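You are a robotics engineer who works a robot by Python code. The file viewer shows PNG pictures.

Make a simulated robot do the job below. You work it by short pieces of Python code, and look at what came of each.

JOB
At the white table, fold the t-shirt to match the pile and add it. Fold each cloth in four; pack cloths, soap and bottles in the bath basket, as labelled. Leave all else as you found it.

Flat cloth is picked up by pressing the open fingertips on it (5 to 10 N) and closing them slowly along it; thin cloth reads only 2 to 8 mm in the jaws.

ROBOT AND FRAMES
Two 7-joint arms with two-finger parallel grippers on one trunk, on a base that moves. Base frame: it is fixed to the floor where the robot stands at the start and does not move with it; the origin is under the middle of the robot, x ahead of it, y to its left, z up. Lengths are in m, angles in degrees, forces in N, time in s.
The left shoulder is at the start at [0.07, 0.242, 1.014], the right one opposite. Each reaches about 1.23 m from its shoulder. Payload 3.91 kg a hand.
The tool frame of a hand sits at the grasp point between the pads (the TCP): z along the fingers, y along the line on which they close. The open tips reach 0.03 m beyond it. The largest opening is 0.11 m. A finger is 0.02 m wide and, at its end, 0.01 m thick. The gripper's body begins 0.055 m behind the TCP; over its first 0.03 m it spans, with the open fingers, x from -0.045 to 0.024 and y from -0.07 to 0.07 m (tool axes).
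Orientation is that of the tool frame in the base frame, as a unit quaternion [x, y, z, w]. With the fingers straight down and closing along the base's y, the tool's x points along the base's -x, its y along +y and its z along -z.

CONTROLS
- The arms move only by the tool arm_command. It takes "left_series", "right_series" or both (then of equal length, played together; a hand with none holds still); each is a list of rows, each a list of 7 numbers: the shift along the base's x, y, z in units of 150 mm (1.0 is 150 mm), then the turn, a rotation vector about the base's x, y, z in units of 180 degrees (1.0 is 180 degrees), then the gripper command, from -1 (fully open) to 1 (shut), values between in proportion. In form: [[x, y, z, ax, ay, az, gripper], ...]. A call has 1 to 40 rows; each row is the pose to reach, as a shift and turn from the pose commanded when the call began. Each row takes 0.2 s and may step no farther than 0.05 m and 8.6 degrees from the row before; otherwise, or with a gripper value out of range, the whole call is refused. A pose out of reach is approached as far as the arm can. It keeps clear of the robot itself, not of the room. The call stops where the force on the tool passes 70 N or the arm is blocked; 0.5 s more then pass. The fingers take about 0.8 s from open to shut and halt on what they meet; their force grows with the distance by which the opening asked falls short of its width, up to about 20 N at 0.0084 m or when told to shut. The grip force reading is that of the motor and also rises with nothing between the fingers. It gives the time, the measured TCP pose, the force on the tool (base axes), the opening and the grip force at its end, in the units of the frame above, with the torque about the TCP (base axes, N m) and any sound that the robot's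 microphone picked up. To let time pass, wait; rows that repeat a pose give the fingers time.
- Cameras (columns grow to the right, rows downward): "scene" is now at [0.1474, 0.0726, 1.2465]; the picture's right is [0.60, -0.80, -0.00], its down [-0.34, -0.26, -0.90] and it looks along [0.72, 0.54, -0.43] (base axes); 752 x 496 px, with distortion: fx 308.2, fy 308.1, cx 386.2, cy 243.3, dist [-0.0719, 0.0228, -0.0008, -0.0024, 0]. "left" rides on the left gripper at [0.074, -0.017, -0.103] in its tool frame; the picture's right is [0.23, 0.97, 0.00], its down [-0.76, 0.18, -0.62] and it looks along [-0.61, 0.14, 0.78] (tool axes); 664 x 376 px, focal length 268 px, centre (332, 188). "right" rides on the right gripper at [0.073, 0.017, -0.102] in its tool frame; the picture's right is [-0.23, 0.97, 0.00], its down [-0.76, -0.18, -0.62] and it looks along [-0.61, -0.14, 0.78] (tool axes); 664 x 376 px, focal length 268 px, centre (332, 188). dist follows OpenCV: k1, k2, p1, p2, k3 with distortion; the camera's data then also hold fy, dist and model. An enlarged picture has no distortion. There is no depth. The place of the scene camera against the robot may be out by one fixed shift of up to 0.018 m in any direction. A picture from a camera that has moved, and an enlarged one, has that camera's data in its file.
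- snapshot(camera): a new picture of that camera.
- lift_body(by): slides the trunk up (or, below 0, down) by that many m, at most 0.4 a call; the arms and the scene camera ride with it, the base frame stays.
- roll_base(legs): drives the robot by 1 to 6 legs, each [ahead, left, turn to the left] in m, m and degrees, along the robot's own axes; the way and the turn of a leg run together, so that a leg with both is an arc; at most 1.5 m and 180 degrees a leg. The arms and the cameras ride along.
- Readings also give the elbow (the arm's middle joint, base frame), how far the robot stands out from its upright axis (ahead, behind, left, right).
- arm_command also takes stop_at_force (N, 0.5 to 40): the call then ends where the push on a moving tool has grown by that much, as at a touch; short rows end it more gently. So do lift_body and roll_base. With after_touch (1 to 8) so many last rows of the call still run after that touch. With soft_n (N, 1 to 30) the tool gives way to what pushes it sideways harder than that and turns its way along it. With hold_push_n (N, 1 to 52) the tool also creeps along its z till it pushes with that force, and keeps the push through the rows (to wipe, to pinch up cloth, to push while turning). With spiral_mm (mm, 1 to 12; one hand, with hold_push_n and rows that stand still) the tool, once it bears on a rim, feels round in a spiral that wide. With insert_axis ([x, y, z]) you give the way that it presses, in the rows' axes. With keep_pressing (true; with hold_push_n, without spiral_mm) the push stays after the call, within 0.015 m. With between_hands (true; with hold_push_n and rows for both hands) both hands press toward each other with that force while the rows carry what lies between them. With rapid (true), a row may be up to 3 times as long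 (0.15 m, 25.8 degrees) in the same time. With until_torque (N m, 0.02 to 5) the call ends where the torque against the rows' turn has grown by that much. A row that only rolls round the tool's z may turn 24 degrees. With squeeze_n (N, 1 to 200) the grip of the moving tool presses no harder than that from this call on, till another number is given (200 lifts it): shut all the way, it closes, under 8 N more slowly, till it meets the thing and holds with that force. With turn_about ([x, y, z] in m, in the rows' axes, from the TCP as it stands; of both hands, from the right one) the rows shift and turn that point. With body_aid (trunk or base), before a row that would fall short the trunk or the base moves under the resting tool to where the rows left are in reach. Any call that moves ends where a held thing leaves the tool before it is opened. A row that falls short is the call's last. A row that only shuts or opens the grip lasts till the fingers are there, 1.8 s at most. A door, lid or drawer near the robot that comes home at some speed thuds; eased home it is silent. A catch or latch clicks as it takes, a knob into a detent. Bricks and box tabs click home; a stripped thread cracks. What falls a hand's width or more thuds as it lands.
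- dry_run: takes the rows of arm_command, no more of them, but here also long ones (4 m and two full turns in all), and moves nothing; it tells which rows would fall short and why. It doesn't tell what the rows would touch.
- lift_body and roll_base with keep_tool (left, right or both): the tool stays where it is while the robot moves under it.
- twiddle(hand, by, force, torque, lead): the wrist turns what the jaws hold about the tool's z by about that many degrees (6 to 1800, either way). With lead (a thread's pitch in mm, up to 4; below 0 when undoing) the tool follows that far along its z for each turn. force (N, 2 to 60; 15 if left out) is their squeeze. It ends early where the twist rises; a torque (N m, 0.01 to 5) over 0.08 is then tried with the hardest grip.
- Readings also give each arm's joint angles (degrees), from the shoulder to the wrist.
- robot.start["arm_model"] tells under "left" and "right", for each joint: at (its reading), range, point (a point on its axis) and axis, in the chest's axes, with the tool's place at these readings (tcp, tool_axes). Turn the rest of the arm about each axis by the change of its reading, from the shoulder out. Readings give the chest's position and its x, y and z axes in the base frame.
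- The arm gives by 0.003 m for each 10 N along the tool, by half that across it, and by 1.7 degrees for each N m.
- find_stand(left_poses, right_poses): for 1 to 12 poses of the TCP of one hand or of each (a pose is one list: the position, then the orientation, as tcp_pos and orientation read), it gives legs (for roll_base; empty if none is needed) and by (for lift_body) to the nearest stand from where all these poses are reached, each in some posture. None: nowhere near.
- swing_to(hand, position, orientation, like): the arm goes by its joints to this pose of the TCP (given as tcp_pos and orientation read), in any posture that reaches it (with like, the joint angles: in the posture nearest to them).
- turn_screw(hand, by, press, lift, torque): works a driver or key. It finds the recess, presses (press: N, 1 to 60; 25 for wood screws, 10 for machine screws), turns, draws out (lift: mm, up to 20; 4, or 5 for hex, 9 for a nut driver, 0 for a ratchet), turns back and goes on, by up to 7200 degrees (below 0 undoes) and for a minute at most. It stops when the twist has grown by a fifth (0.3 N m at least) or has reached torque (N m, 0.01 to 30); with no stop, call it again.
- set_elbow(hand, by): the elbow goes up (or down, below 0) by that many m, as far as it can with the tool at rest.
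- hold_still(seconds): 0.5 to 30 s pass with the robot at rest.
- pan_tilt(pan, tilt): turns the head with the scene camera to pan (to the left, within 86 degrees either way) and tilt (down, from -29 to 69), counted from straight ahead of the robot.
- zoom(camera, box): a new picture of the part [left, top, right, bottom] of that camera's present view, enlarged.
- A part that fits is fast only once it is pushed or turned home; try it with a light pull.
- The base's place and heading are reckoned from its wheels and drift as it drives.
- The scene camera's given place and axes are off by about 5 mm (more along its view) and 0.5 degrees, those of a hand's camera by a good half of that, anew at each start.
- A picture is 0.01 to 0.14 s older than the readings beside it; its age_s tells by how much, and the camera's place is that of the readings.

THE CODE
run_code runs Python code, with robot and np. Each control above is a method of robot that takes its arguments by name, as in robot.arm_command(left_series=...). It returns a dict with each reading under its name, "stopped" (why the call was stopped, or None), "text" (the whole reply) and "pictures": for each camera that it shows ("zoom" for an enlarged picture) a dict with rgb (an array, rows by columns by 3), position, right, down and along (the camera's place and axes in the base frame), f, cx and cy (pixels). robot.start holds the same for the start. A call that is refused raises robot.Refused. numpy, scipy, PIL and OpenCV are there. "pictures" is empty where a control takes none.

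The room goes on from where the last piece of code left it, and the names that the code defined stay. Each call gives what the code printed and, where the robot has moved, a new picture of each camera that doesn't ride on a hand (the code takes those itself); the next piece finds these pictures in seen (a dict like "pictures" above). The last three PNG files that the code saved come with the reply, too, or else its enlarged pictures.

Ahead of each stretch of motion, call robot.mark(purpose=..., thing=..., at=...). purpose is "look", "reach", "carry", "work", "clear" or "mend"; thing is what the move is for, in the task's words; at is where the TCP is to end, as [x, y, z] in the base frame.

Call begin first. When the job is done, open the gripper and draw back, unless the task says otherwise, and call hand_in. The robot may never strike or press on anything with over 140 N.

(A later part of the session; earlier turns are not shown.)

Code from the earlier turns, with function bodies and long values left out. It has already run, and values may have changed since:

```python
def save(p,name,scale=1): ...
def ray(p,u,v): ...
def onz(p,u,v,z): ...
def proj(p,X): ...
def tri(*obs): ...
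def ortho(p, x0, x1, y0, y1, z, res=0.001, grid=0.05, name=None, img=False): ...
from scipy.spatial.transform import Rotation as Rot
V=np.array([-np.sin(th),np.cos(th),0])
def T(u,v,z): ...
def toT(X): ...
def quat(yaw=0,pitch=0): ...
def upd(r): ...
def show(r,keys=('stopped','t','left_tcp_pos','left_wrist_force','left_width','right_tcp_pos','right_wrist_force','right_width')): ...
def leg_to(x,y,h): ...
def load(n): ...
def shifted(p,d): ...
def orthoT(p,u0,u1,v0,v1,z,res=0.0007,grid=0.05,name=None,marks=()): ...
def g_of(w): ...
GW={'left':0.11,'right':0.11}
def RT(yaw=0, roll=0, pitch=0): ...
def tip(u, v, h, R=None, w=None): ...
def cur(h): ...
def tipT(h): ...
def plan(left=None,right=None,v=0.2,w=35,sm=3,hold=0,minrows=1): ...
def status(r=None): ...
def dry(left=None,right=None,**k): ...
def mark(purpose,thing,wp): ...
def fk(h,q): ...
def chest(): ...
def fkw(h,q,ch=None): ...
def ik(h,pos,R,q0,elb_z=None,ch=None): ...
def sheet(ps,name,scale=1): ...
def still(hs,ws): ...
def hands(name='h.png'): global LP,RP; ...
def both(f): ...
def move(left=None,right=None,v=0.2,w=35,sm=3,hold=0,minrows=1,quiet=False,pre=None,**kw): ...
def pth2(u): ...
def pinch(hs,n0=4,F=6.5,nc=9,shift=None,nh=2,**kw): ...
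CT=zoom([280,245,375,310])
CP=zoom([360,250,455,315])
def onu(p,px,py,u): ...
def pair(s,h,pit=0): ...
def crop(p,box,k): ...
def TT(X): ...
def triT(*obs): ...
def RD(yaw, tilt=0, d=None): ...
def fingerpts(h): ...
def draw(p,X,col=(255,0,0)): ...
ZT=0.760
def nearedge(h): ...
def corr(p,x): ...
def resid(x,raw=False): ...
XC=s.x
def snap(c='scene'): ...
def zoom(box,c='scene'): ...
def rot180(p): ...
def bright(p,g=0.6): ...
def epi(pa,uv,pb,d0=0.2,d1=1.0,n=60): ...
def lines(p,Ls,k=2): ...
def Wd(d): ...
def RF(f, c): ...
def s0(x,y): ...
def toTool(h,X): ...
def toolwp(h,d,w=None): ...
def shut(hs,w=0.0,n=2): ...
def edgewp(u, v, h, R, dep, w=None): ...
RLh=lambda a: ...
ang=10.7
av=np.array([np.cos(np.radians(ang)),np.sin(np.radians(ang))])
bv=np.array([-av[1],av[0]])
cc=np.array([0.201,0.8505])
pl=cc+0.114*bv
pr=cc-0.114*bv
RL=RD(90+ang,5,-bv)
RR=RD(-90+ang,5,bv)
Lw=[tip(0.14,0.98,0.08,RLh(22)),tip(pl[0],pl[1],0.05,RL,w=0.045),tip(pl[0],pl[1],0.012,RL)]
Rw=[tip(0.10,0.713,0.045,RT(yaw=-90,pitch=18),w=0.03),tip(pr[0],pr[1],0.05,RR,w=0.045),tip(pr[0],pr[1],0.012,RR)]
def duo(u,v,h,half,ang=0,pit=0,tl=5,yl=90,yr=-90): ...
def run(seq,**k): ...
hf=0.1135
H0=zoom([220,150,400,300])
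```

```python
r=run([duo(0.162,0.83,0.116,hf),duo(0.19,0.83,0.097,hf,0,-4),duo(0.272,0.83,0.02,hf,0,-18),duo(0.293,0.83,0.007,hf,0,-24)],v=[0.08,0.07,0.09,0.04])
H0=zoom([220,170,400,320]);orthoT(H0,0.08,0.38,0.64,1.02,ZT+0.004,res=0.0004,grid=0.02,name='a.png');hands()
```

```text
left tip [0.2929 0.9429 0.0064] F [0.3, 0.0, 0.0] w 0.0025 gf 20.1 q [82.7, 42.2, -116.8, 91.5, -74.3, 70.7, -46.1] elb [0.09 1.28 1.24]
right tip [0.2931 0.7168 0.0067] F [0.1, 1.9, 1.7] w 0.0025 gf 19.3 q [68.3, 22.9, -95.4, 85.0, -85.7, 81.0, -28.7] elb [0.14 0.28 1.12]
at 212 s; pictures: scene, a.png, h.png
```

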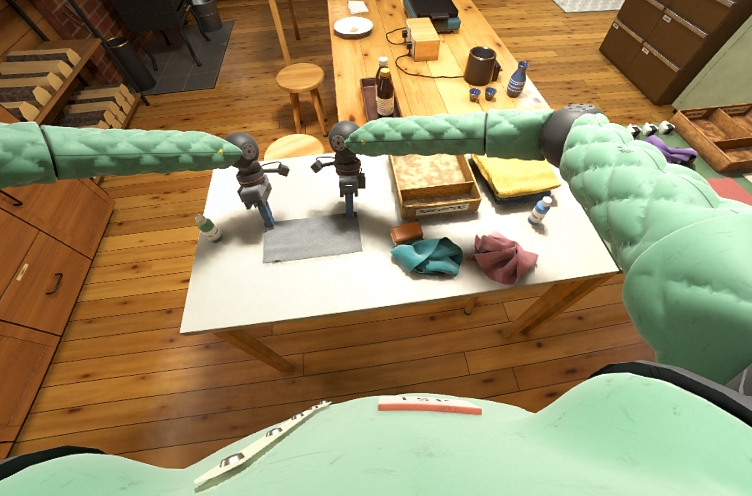

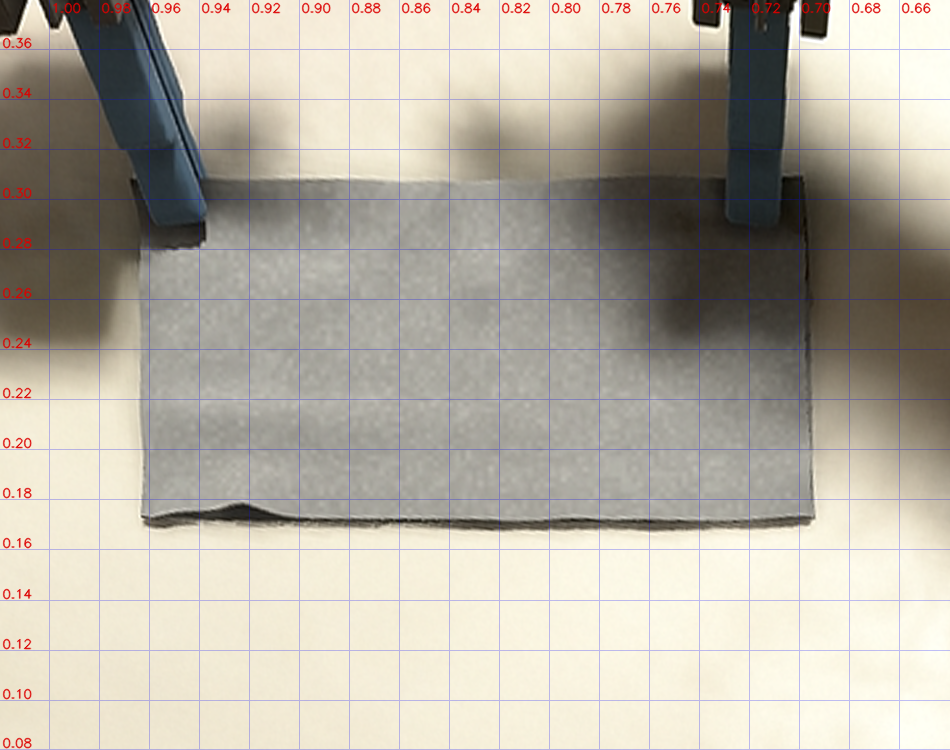

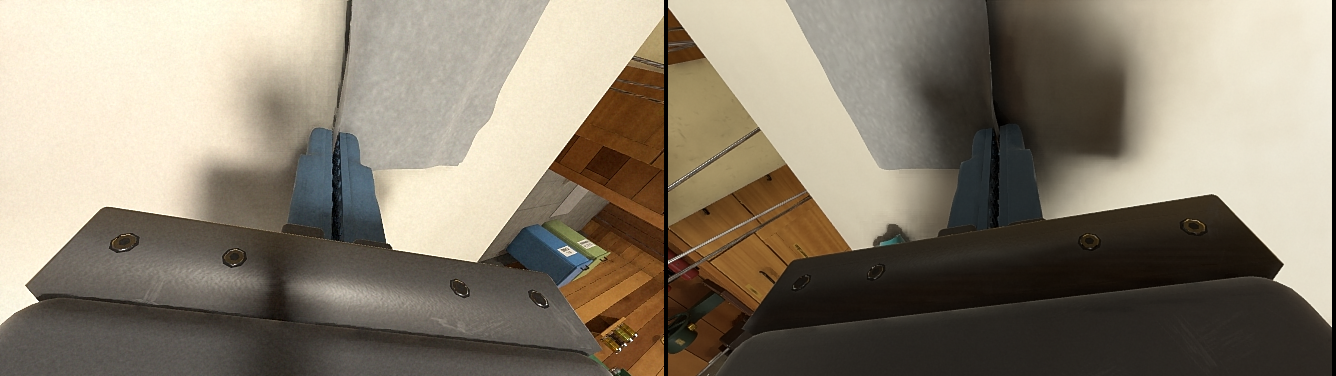

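```python
Bc=corr(load('020_zoom'),XC);Bd=corr(load('124_zoom'),XC)
Bz=corr(load('132_zoom'),XC)
a=orthoT(Bz,0.22,0.58,0.30,0.62,ZT+0.004,res=0.0006,grid=0.02);b=orthoT(Bz,0.22,0.58,0.30,0.62,ZT+0.053,res=0.0006,grid=0.02)
Bn=zoom([380,125,490,230]);c_=orthoT(Bn,0.22,0.58,0.30,0.62,ZT+0.053,res=0.0006,grid=0.02)
sheet([a,b,c_],'a.png')
def duoU(u,v,h,half,ang=0,ro=0,tl=9):
    # left hand near, right hand far; ro>0: fingers point to +V
    a=np.array([np.cos(np.radians(ang)),np.sin(np.radians(ang))]);c=np.array([u,v])
    Pp=Rot.from_rotvec(Wd((a[0],a[1],0))*np.radians(ro))
    l=c-half*a;r_=c+half*a
    return tip(l[0],l[1],h,Pp*RD(0+ang,tl,a)),tip(r_[0],r_[1],h,Pp*RD(-180+ang,tl,-a))
vm=0.829;uc=0.238;h2=0.047
def w_(wp,w): return (wp[0],wp[1],w)
s1=duo(0.305,0.83,0.045,hf,0,-20);s1=(w_(s1[0],0.03),w_(s1[1],0.03))
s2=(tip(0.19,0.90,0.06,RD(20,7,(1,0)),w=0.05),tip(0.30,0.76,0.06,RD(-160,7,(-1,0)),w=0.05))
seq=[s1,s2,duoU(uc,vm,0.035,h2),duoU(uc,vm,0.014,h2)]
seqB=[duoU(uc,vm-0.08,0.13,h2),duoU(0.35,0.66,0.21,h2),duoU(0.43,0.42,0.2,h2),duoU(0.43,0.39,0.125,h2),duoU(0.43,0.515,0.015,h2,0,-22)]
dry([a for a,b in seq+seqB],[b for a,b in seq+seqB])
```

```text
38 rows: every row is in reach
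at 212 s; pictures: scene, a.png
```

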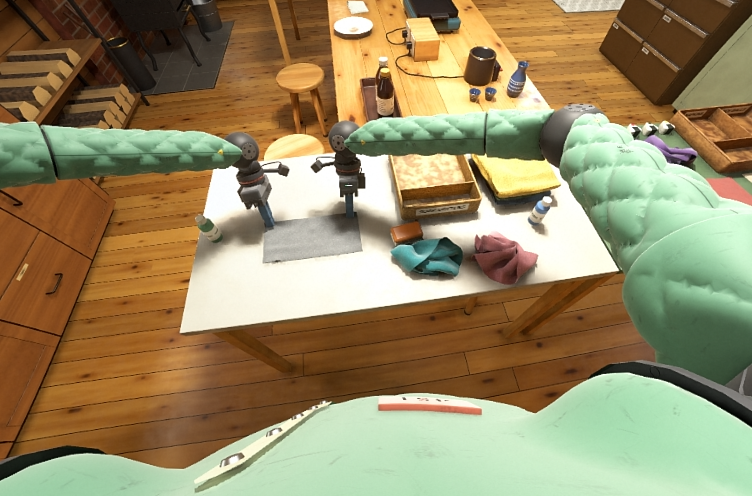

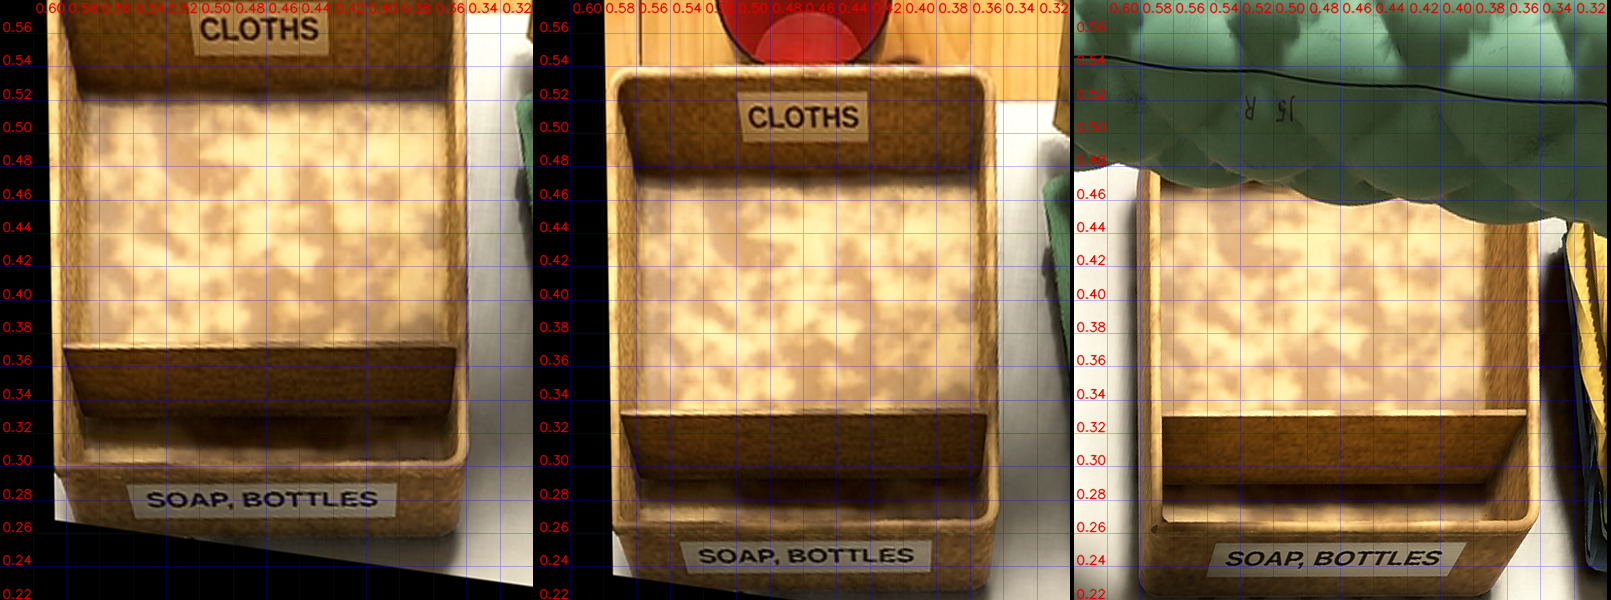

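```python
mark('reach','grey cloth',seq[-1][1])
r=run(seq,v=[0.08,0.12,0.1,0.07],w=38,pre=0.016)
hands();H0=zoom([240,150,400,300]);save(H0,'a.png')
```

```text
left tip [0.1906 0.829  0.0146] F [-0.2, -0.3, 0.3] w 0.0493 gf 0.0 q [86.5, 38.6, -125.6, 120.5, -125.2, 60.1, -84.8] elb [0.11 1.25 1.26]
right tip [0.2841 0.8292 0.0137] F [-0.6, 1.6, 1.4] w 0.0493 gf 0.1 q [69.8, 13.2, -97.8, 86.9, -101.0, 79.3, 75.1] elb [0.17 0.36 1.12]
at 217 s; pictures: scene, h.png, a.png
```

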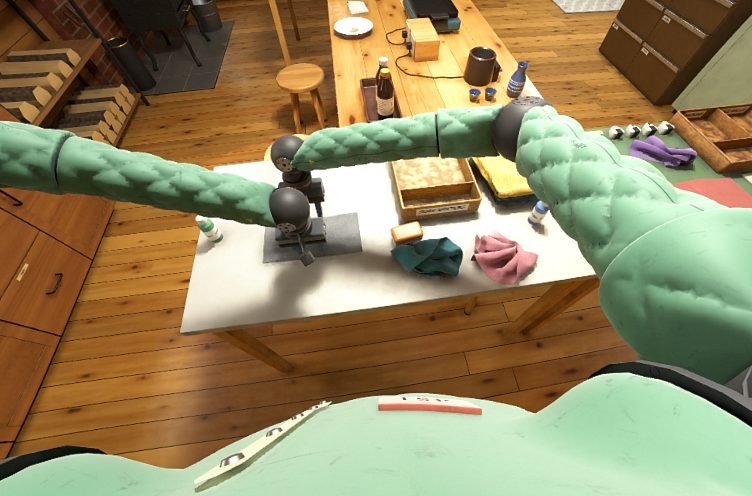

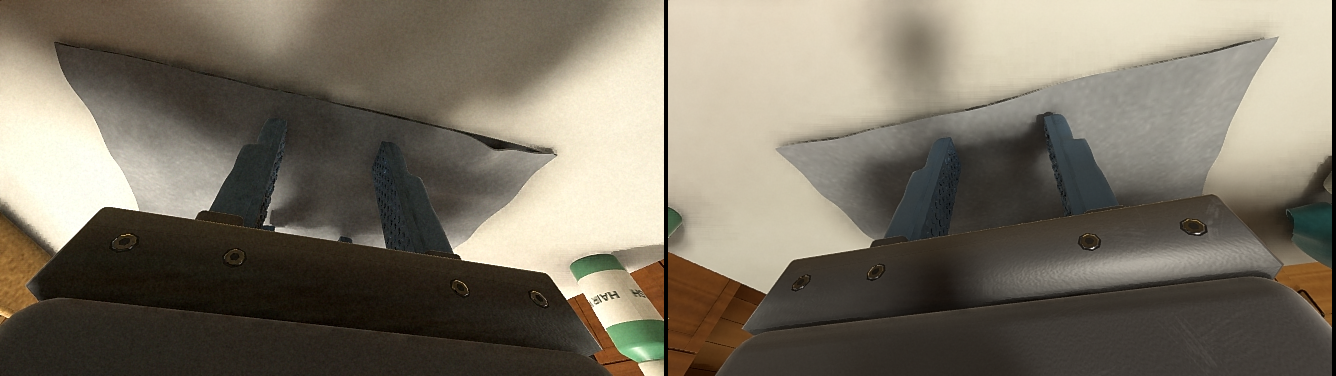

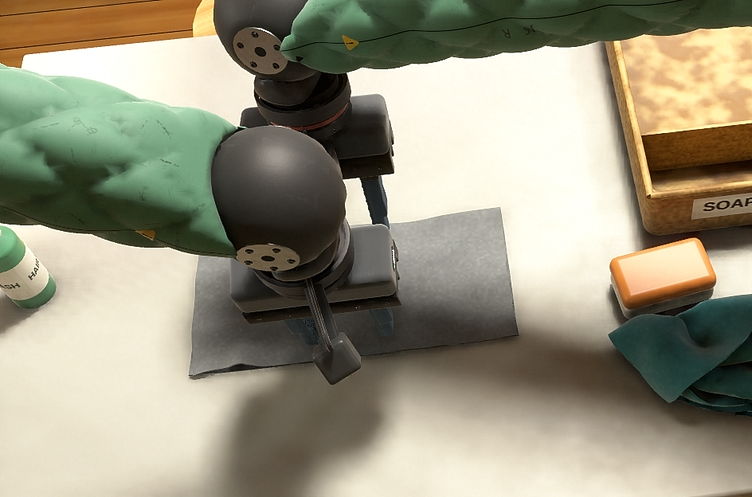

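```python
for h,pic,cs_ in (('left',LP,[(55,43),(557,154)]),('right',RP,[(1278-668,37),(777-668,148)])):
    t=tipT(h)[:2];print(h,[(TT(onz(pic,*c_,ZT+0.004))[:2]-t).round(4) for c_ in cs_])
mark('work','grey cloth',seq[-1][1])
r=pinch(['left','right'],n0=5,F=8,nc=10,shift=-0.003*V,nh=1)
a=zoom([200,40,460,200],'left');b=zoom([200,40,460,200],'right');sheet([bright(a,.7),bright(b,.7)],'d.png')
```

```text
left [array([-0.0176, -0.1384]), array([-0.0205,  0.1327])]
right [array([ 0.0207, -0.1359]), array([0.023 , 0.1292])]
left tip [0.1932 0.8264 0.0051] F [-0.6, 0.2, 8.2] w 0.0076 gf 15.7 q [85.4, 38.0, -125.3, 119.2, -125.3, 60.0, -85.0] elb [0.11 1.25 1.25]
right tip [0.2829 0.8263 0.003 ] F [-1.2, 2.8, 9.7] w 0.0043 gf 19.9 q [69.1, 13.4, -97.9, 86.5, -101.5, 78.5, 74.8] elb [0.16 0.36 1.12]
at 230 s; pictures: scene, d.png
```

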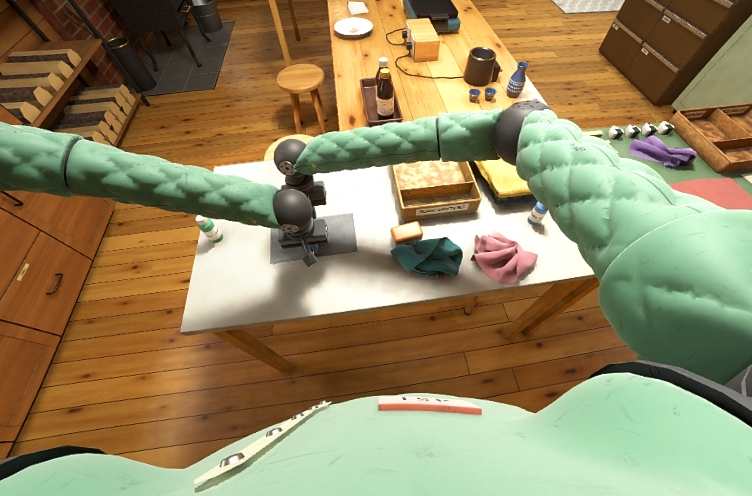

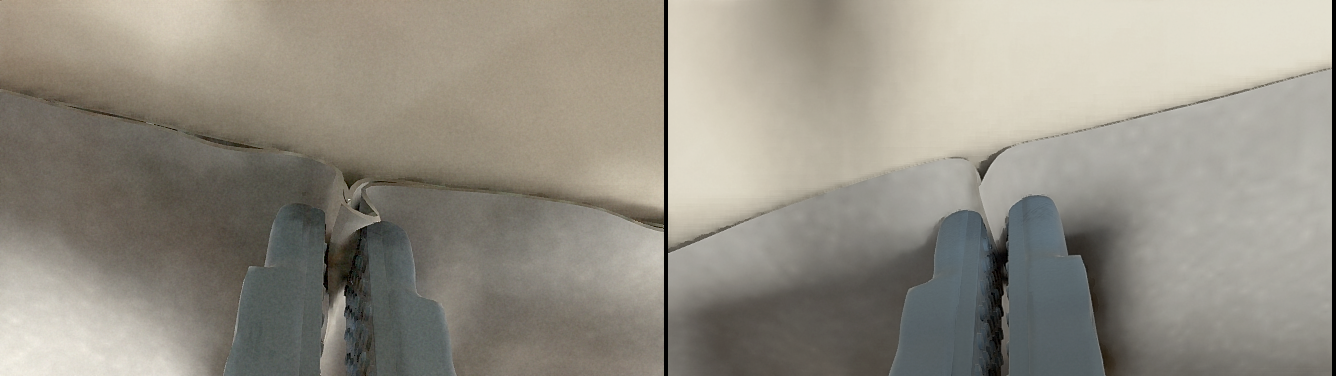

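```python
h2=0.0455
seqB=[duoU(uc,0.826,0.022,h2),duoU(uc+0.01,0.76,0.14,h2),duoU(0.33,0.66,0.205,h2),duoU(0.428,0.44,0.205,h2),duoU(0.428,0.39,0.15,h2)]
mark('carry','grey cloth',duoU(0.428,0.51,0.015,h2)[1])
r=run(seqB,v=[0.05,0.13,0.15,0.15,0.1],sm=4,hold=1)
hands();H0=zoom([370,100,510,240]);save(H0,'a.png')
```

```text
left tip [0.3824 0.3878 0.1471] F [1.7, 0.5, -0.1] w 0.0047 gf 20.3 q [88.5, -5.3, -108.3, 73.3, -96.2, 70.0, -98.4] elb [0.2  0.85 1.28]
right tip [0.4728 0.3874 0.1463] F [-2.3, 1.7, 1.8] w 0.0043 gf 19.6 q [78.5, 41.8, -90.7, 79.3, -92.3, 87.1, 37.6] elb [0.08 0.12 1.23]
at 236 s; pictures: scene, h.png, a.png
```

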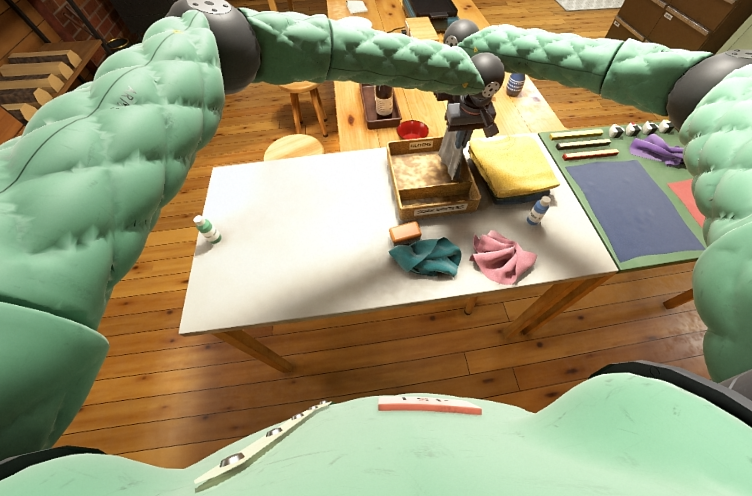

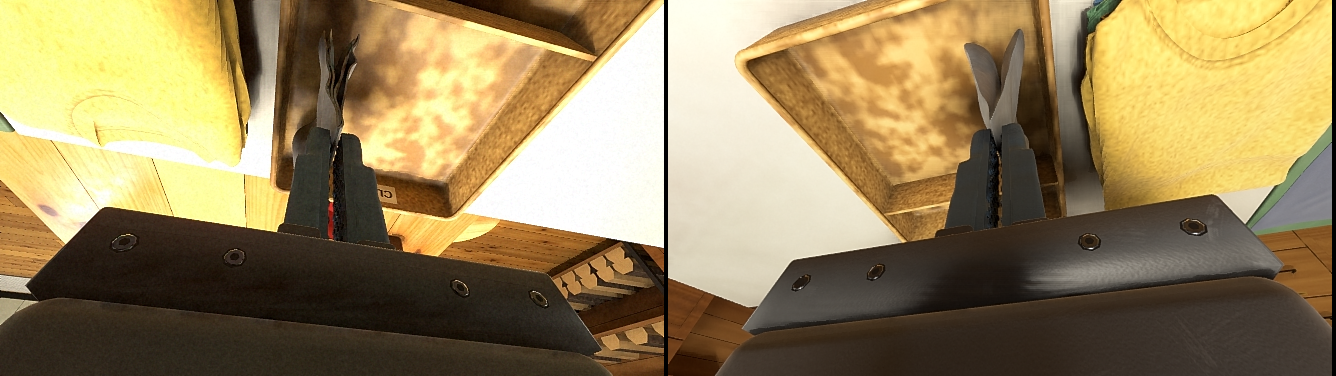

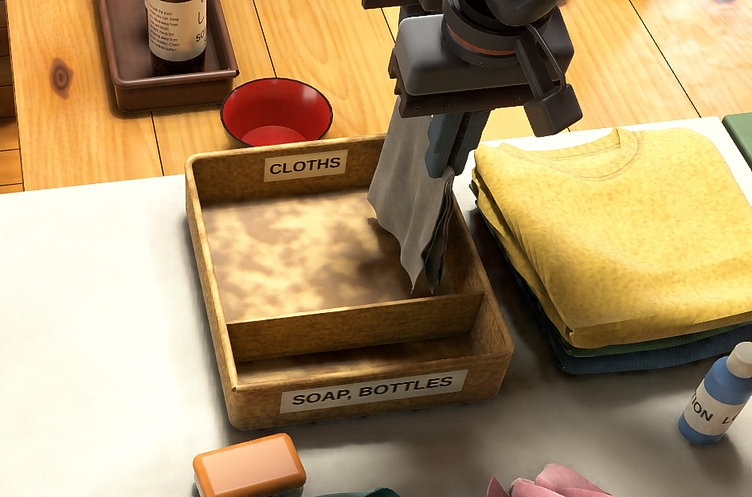

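```python
seqC=[duoU(0.428,0.387,0.122,h2),duoU(0.428,0.42,0.108,h2,0,-3),duoU(0.428,0.495,0.032,h2,0,-15),duoU(0.428,0.514,0.015,h2,0,-19)]
r=run(seqC,v=[0.07,0.07,0.09,0.04])
hands();H0=zoom([370,100,510,240]);save(H0,'a.png')
```

```text
left tip [0.3824 0.5136 0.0153] F [1.8, 0.4, 1.0] w 0.0047 gf 19.4 q [78.6, 12.3, -110.1, 84.1, -106.1, 46.5, -99.1] elb [0.19 1.02 1.19]
right tip [0.473  0.5147 0.0151] F [-2.6, 0.9, 1.8] w 0.0043 gf 20.0 q [74.8, 23.9, -100.8, 69.2, -103.6, 89.0, 50.5] elb [0.16 0.27 1.17]
at 243 s; pictures: scene, h.png, a.png
```

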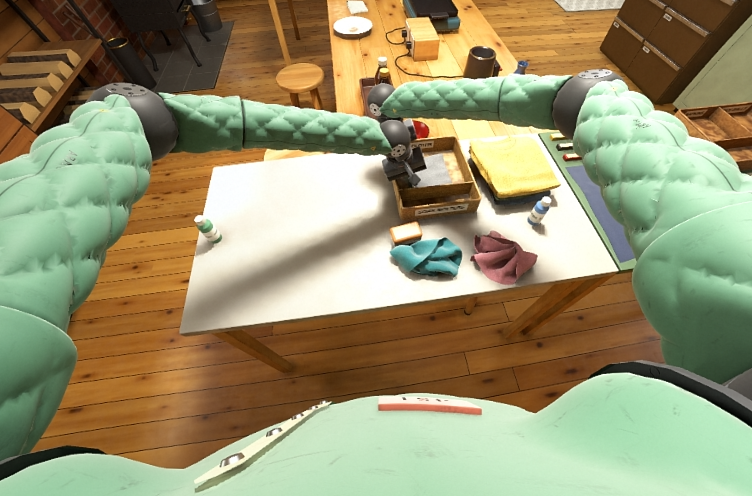

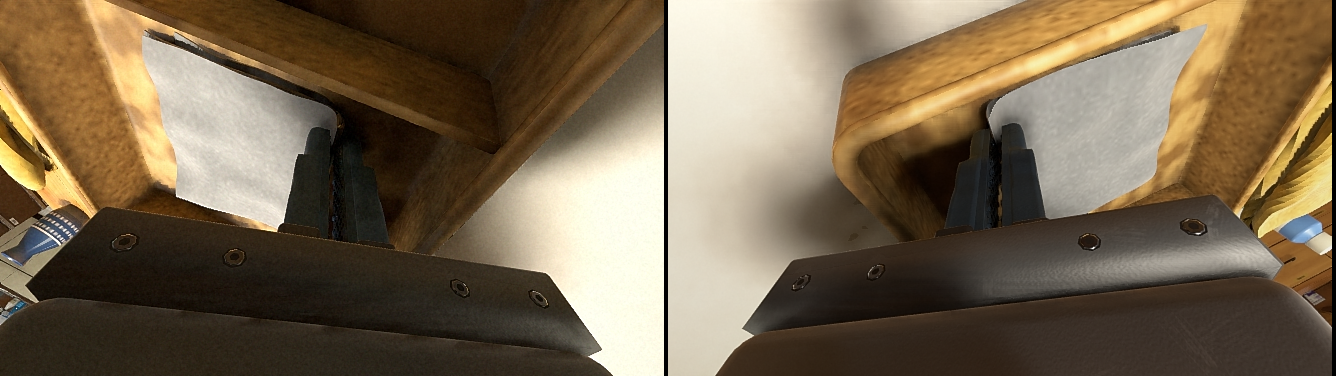

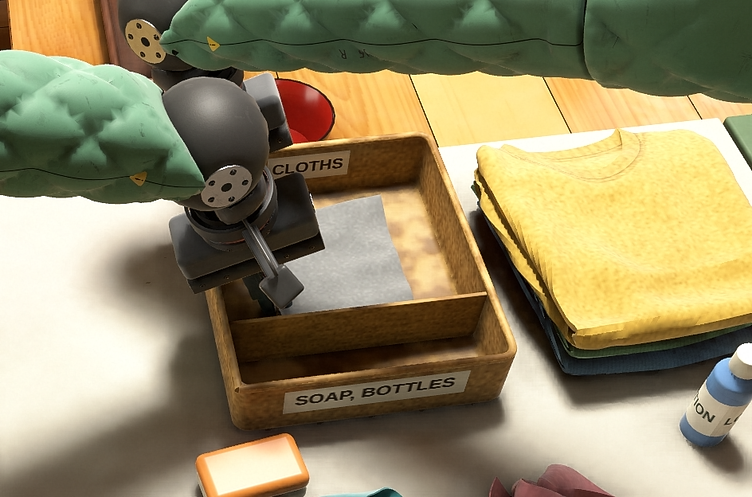

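```python
P1=zoom([462,226,548,290]);T1=zoom([382,222,468,286])
P0=corr(CP,XC);T0=corr(CT,XC)
save(bright(P1,0.7),'a.png',2);save(bright(P0,0.8),'b.png',2)
Pq=crop(load('005_left'),(200,120,360,245),6);save(Pq,'c.png')
```

```text
at 243 s; pictures: a.png, b.png, c.png
```

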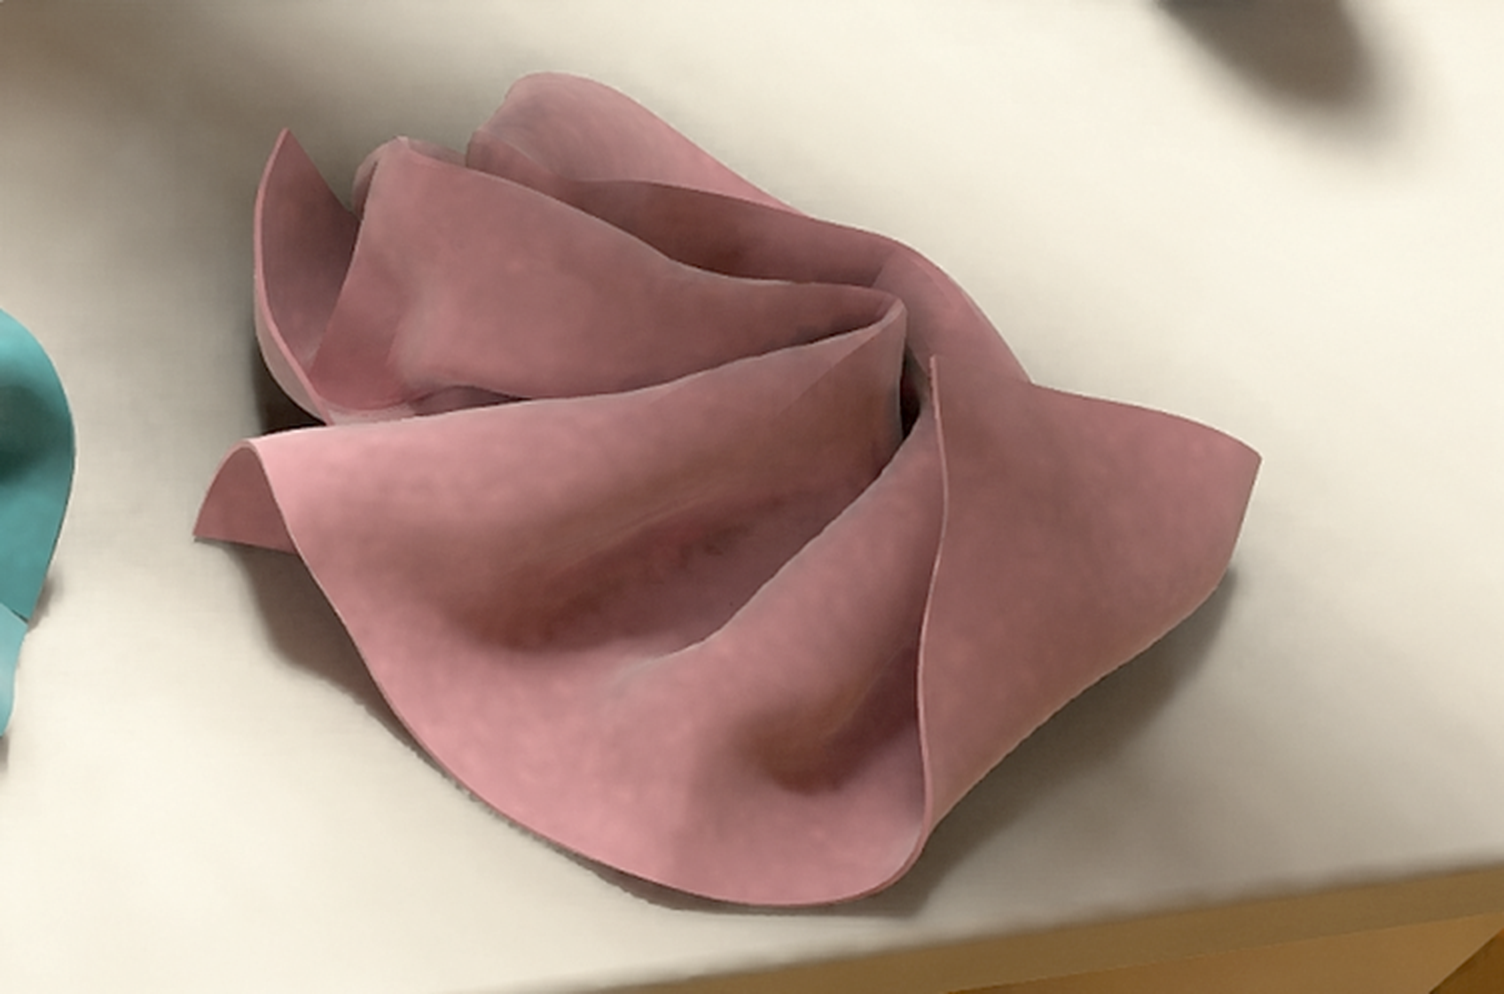

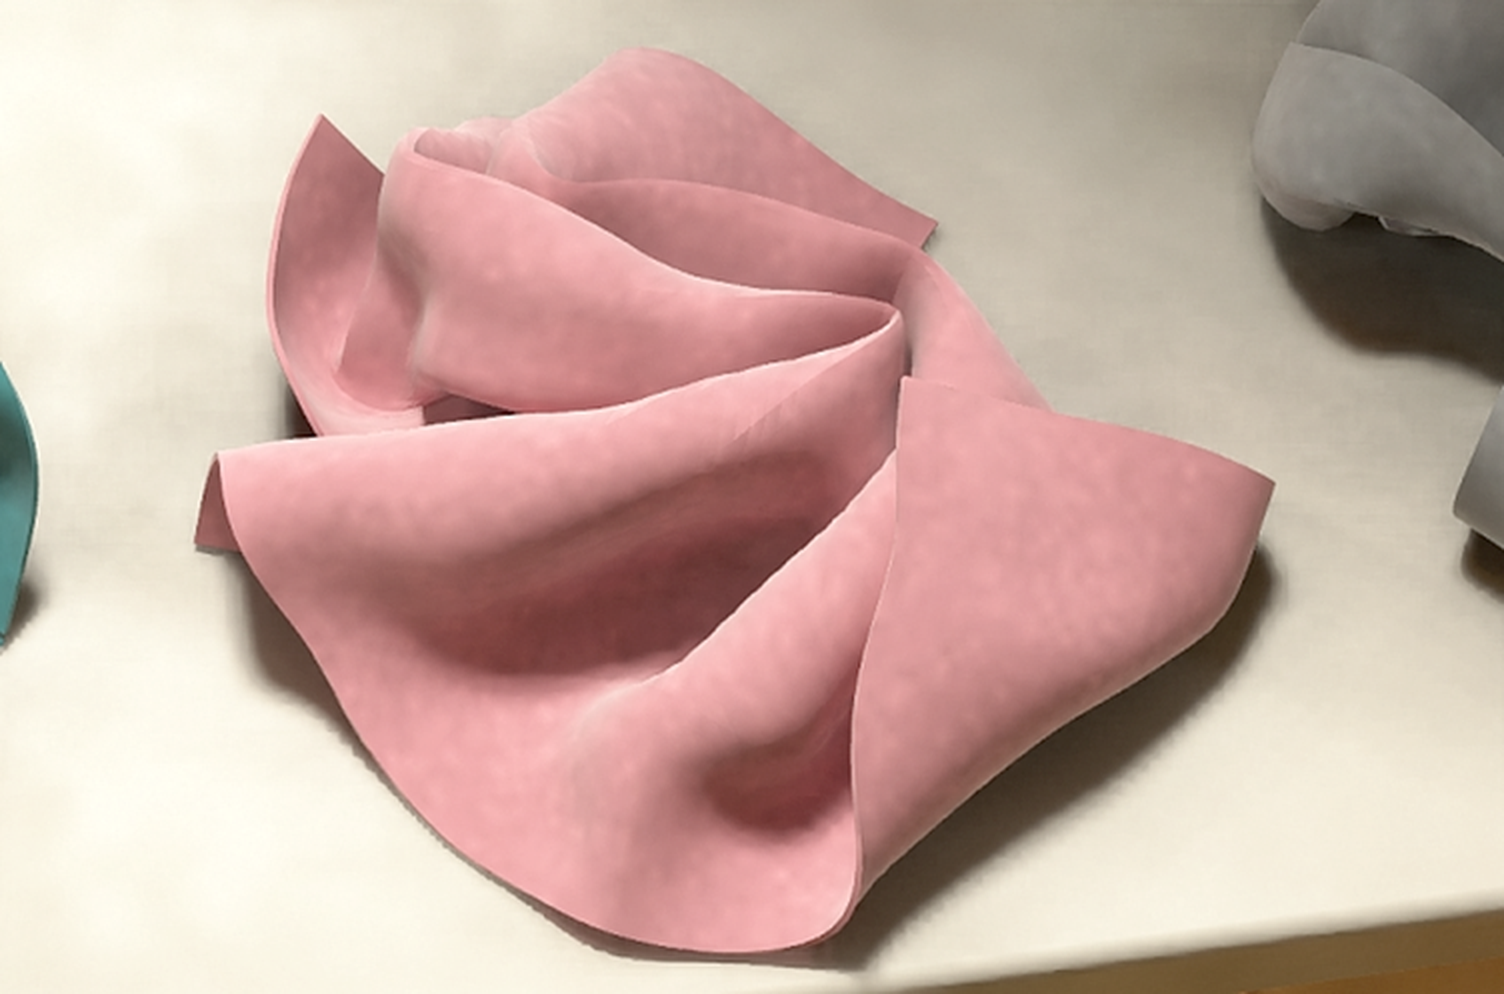

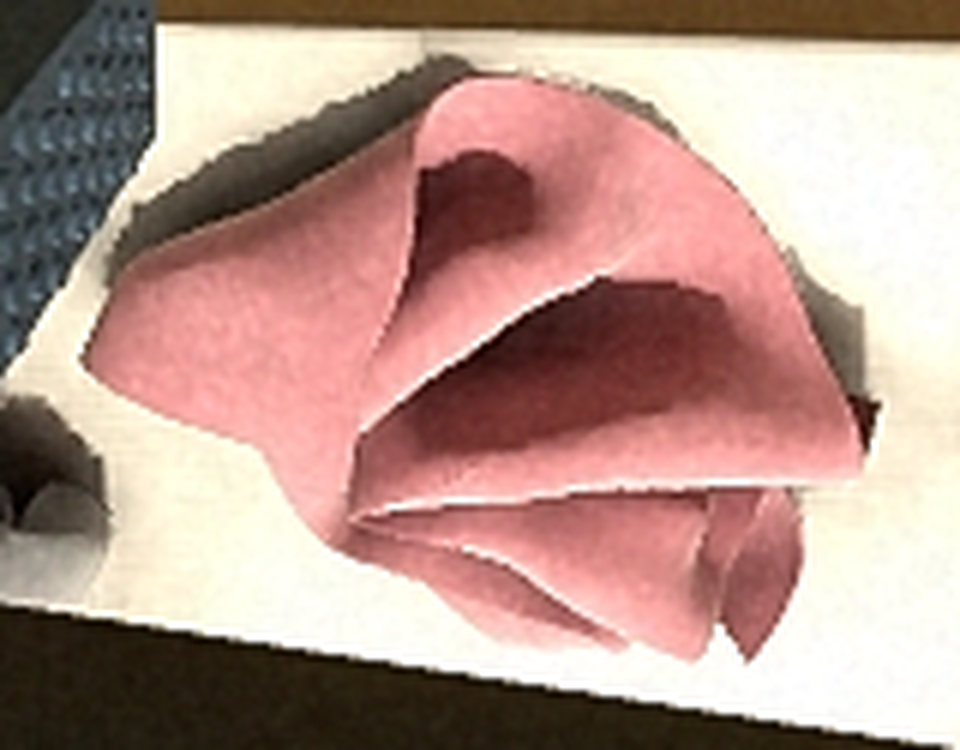

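```python
def t2(pa,a_,pb,b_,ka=2,kb=2): return triT((pa,a_[0]/ka,a_[1]/ka),(pb,b_[0]/kb,b_[1]/kb))
for n,a_,b_ in [('A',(932,354),(902,376)),('B',(194,538),(195,547)),('C',(286,128),(320,115)),('Bcrest',(245,441),(217,453)),('rfold',(1261,458),(1274,482)),('pleat',(900,305),(900,314)),('A1',(945,520),(893,540)),('A2',(920,700),(853,725)),('A3',(928,830),(860,870)),('Bedge',(310,570),(265,590)),('Ar',(1100,395),(1100,420))]:
    print(n,t2(P1,a_,P0,b_))
print('D',TT(onz(P0,938/2,222/2,ZT+0.002)))
save(bright(T1,0.7),'a.png',2);save(bright(T0,0.8),'b.png',2)
Tq=crop(corr(load('004_zoom'),XC),(0,50,220,220),5);save(bright(Tq,0.8),'c.png')
```

```text
A (array([0.0998, 0.2954, 0.0426]), [0.0001, 0.0001])
B (array([0.104 , 0.4117, 0.0006]), [0.0001, 0.0001])
C (array([0.1691, 0.3821, 0.0262]), [0.0001, 0.0001])
Bcrest (array([0.11  , 0.4062, 0.0233]), [0.0002, 0.0002])
rfold (array([0.0835, 0.2348, 0.0197]), [0.0, 0.0])
pleat (array([0.1149, 0.2922, 0.0335]), [0.0004, 0.0004])
A1 (array([0.0735, 0.301 , 0.036 ]), [0.0012, 0.0012])
A2 (array([0.0472, 0.3112, 0.0253]), [0.0016, 0.0016])
A3 (array([0.028 , 0.313 , 0.0148]), [0.0009, 0.0009])
Bedge (array([0.0863, 0.4009, 0.0196]), [0.0003, 0.0003])
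Ar (array([0.0944, 0.2626, 0.029 ]), [0.0003, 0.0003])
D [0.1471 0.2773 0.002 ]
at 243 s; pictures: a.png, b.png, c.png
```

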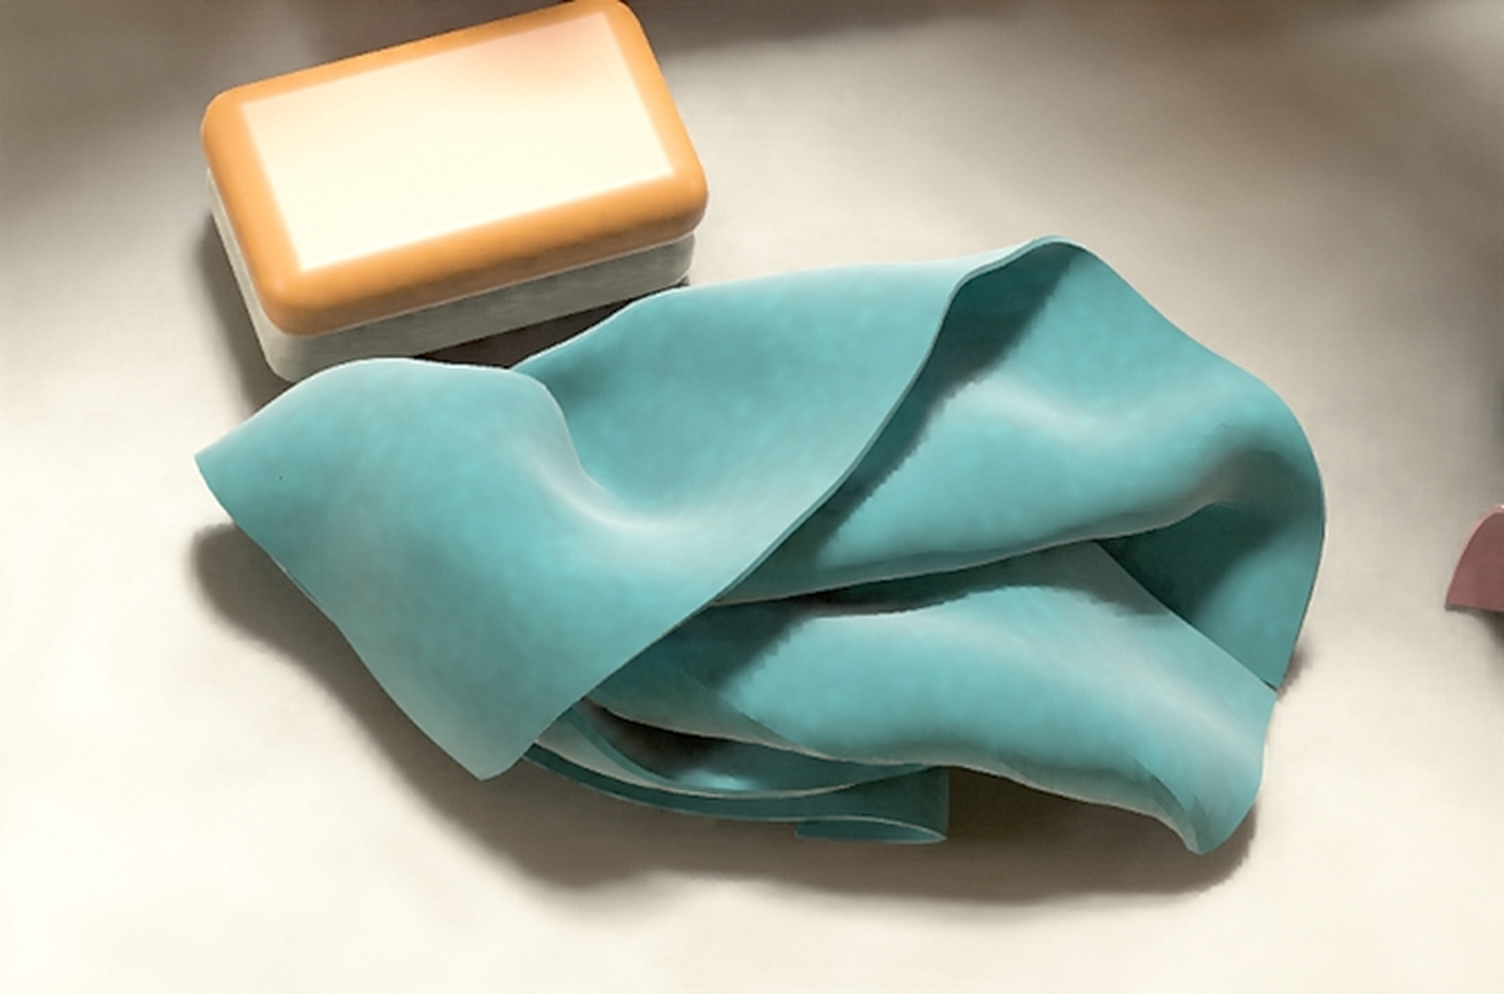

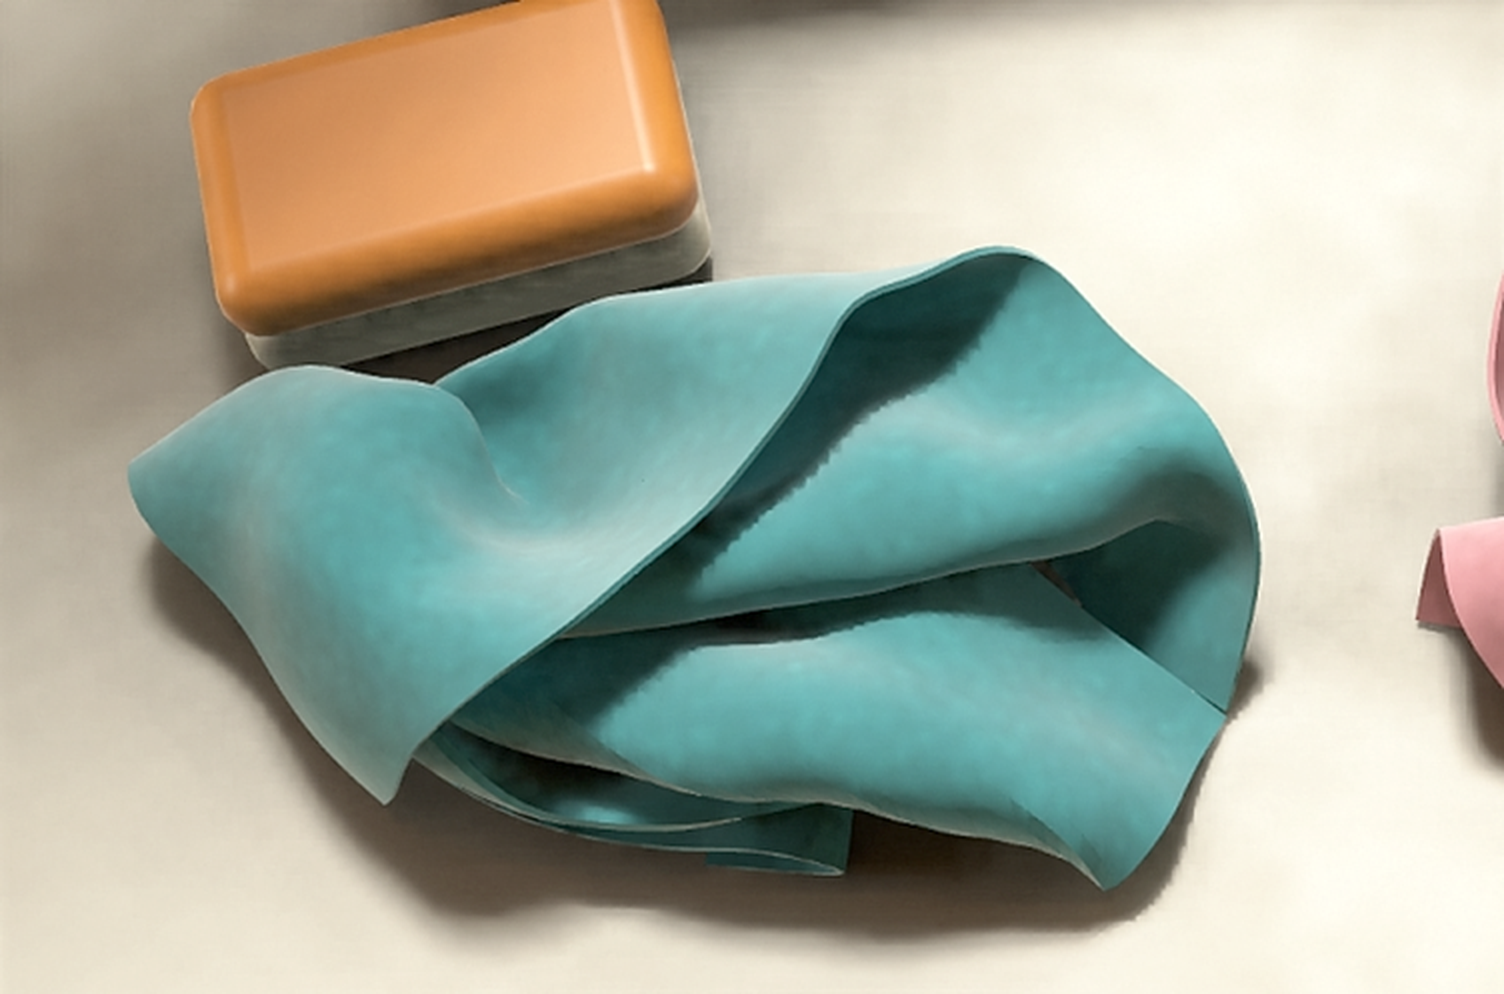

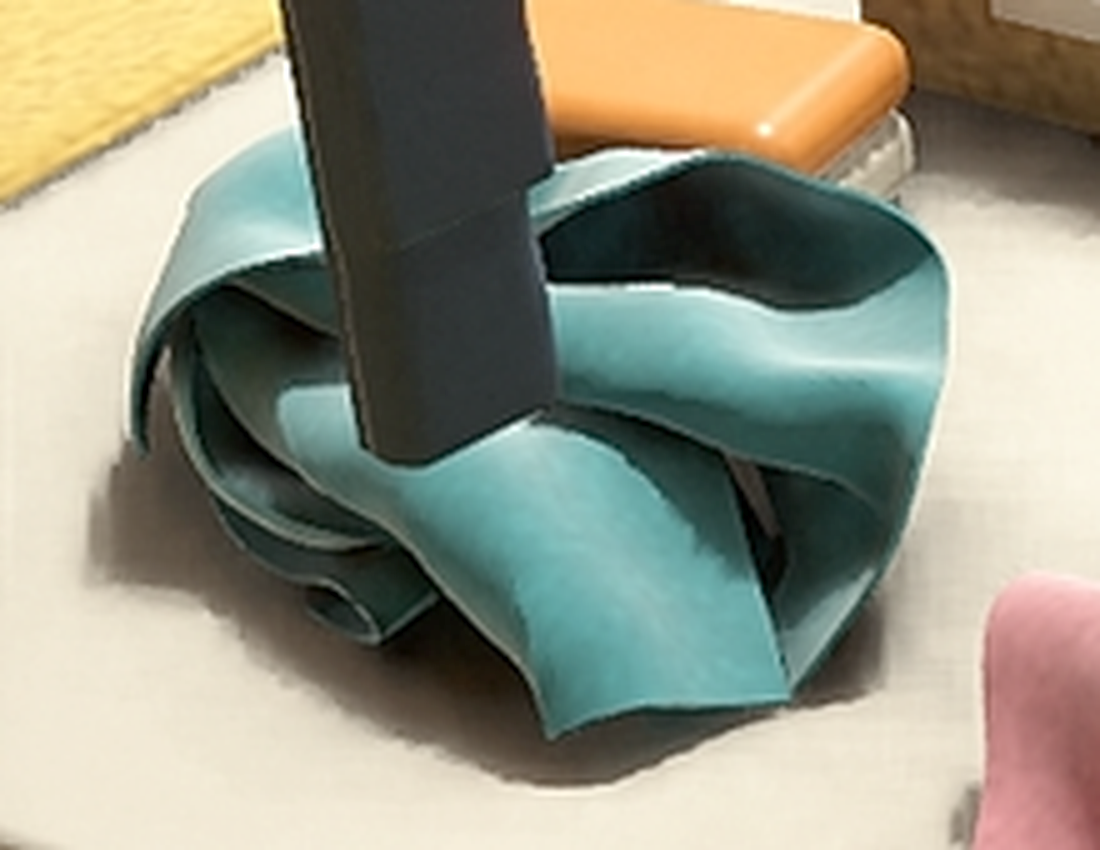

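```python
def match(pa,a_,pb,poly,ka=2,kb=2):
    # point a_ in pa matched to the nearest epipolar crossing on a polyline in pb
    poly=np.array(poly,float);best=None
    for i in range(len(poly)-1):
        for s in np.linspace(0,1,40):
            b_=poly[i]+(poly[i+1]-poly[i])*s;X,e=tri((pa,a_[0]/ka,a_[1]/ka),(pb,b_[0]/kb,b_[1]/kb))
            o,d=ray(pb,b_[0]/kb,b_[1]/kb);o2,d2=ray(pa,a_[0]/ka,a_[1]/ka);n=np.cross(d,d2);ee=abs((o-o2)@n)/np.linalg.norm(n)
            if best is None or ee<best[0]: best=(ee,TT(X),b_.round())
    return best[1],round(best[0],4),best[2]
top=[(320,115),(295,165),(277,230),(268,300),(278,365),(300,410),(318,435)]
for a_ in [(265,175),(255,230),(255,290),(268,350),(300,400)]: print('top',match(P1,a_,P0,top))
print('other',match(P1,(315,165),P0,[(320,115),(383,177)]))
print('lobe top',t2(P1,(402,140),P0,(415,130)),'lobe left',match(P1,(360,230),P0,[(385,175),(378,230),(370,290),(345,345)]),match(P1,(335,310),P0,[(385,175),(378,230),(370,290),(345,345),(335,380)]))
print('ridge',match(P1,(500,408),P0,[(380,428),(600,408)]))
```

```text
top (array([0.1618, 0.3874, 0.0232]), np.float64(0.0001), array([295., 165.]))
top (array([0.1525, 0.3913, 0.0206]), np.float64(0.0001), array([279., 223.]))
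top (array([0.1411, 0.3943, 0.0192]), np.float64(0.0001), array([269., 289.]))
top (array([0.1305, 0.3944, 0.0165]), np.float64(0.0001), array([276., 352.]))
top (array([0.12  , 0.3919, 0.0165]), np.float64(0.0001), array([298., 407.]))
other (array([0.1651, 0.3762, 0.0188]), np.float64(0.0), array([359., 153.]))
lobe top (array([0.1584, 0.367 , 0.0359]), [0.0005, 0.0005]) lobe left (array([0.1473, 0.3748, 0.0246]), np.float64(0.0), array([378., 227.])) (array([0.1388, 0.3789, 0.0125]), np.float64(0.0001), array([362., 307.]))
ridge (array([0.1148, 0.357 , 0.0137]), np.float64(0.0), array([510., 416.]))
at 243 s; pictures: none, as the robot has not moved
```

```python
nC=np.array([0.39,0.92]);RC=RD(-23,8,-nC);cC=np.array([0.158,0.392])
def along(uv,h,R,back,w=None):
    wp=tip(uv[0],uv[1],h,R,w);return (wp[0]-back*R.apply([0,0,1]),R,w)
s1=duoU(0.428,0.53,0.075,h2+0.004,0,-14)
Lw=[w_(s1[0],0.03),tip(0.30,0.64,0.15,RD(35,9,(1,0)),w=0.045),tip(0.18,0.66,0.16,RD(75,10,(0,-1))),tip(0.13,0.64,0.14,RD(90,12,(0,-1)))]
Rw=[w_(s1[1],0.03),tip(0.42,0.44,0.15,RD(-130,5,(-1,0))),tip(0.22,0.40,0.13,RD(-55,6,-nC),w=0.026),along(cC,0.002,RC,0.06)]
GW.update(left=0.018,right=0.018);dry(Lw,Rw,v=[0.08,0.18,0.18,0.12],w=40);GW.update(left=0,right=0)
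mark('reach','pink cloth',tip(cC[0],cC[1],0.002,RC))
r=move(Lw,Rw,v=[0.08,0.18,0.18,0.12],w=40,pre=0.018)
hands();H0=zoom([380,125,490,230]);save(H0,'a.png');H2=zoom([220,0,440,170],'right');save(bright(H2,0.8),'b.png',2)
```

```text
26 rows: every row is in reach
left tip [0.1304 0.6426 0.1394] F [0.2, 0.3, 0.3] w 0.0446 gf 0.0 q [81.5, 30.1, -105.2, 124.8, -110.2, 66.7, 8.5] elb [0.15 1.18 1.23]
right tip [0.1619 0.401  0.0617] F [-0.2, 0.0, 0.8] w 0.0274 gf 0.0 q [77.1, 58.6, -108.1, 122.6, -112.5, 77.6, -87.9] elb [-0.03  0.01  1.23]
at 250 s; pictures: scene, h.png, a.png, b.png
```

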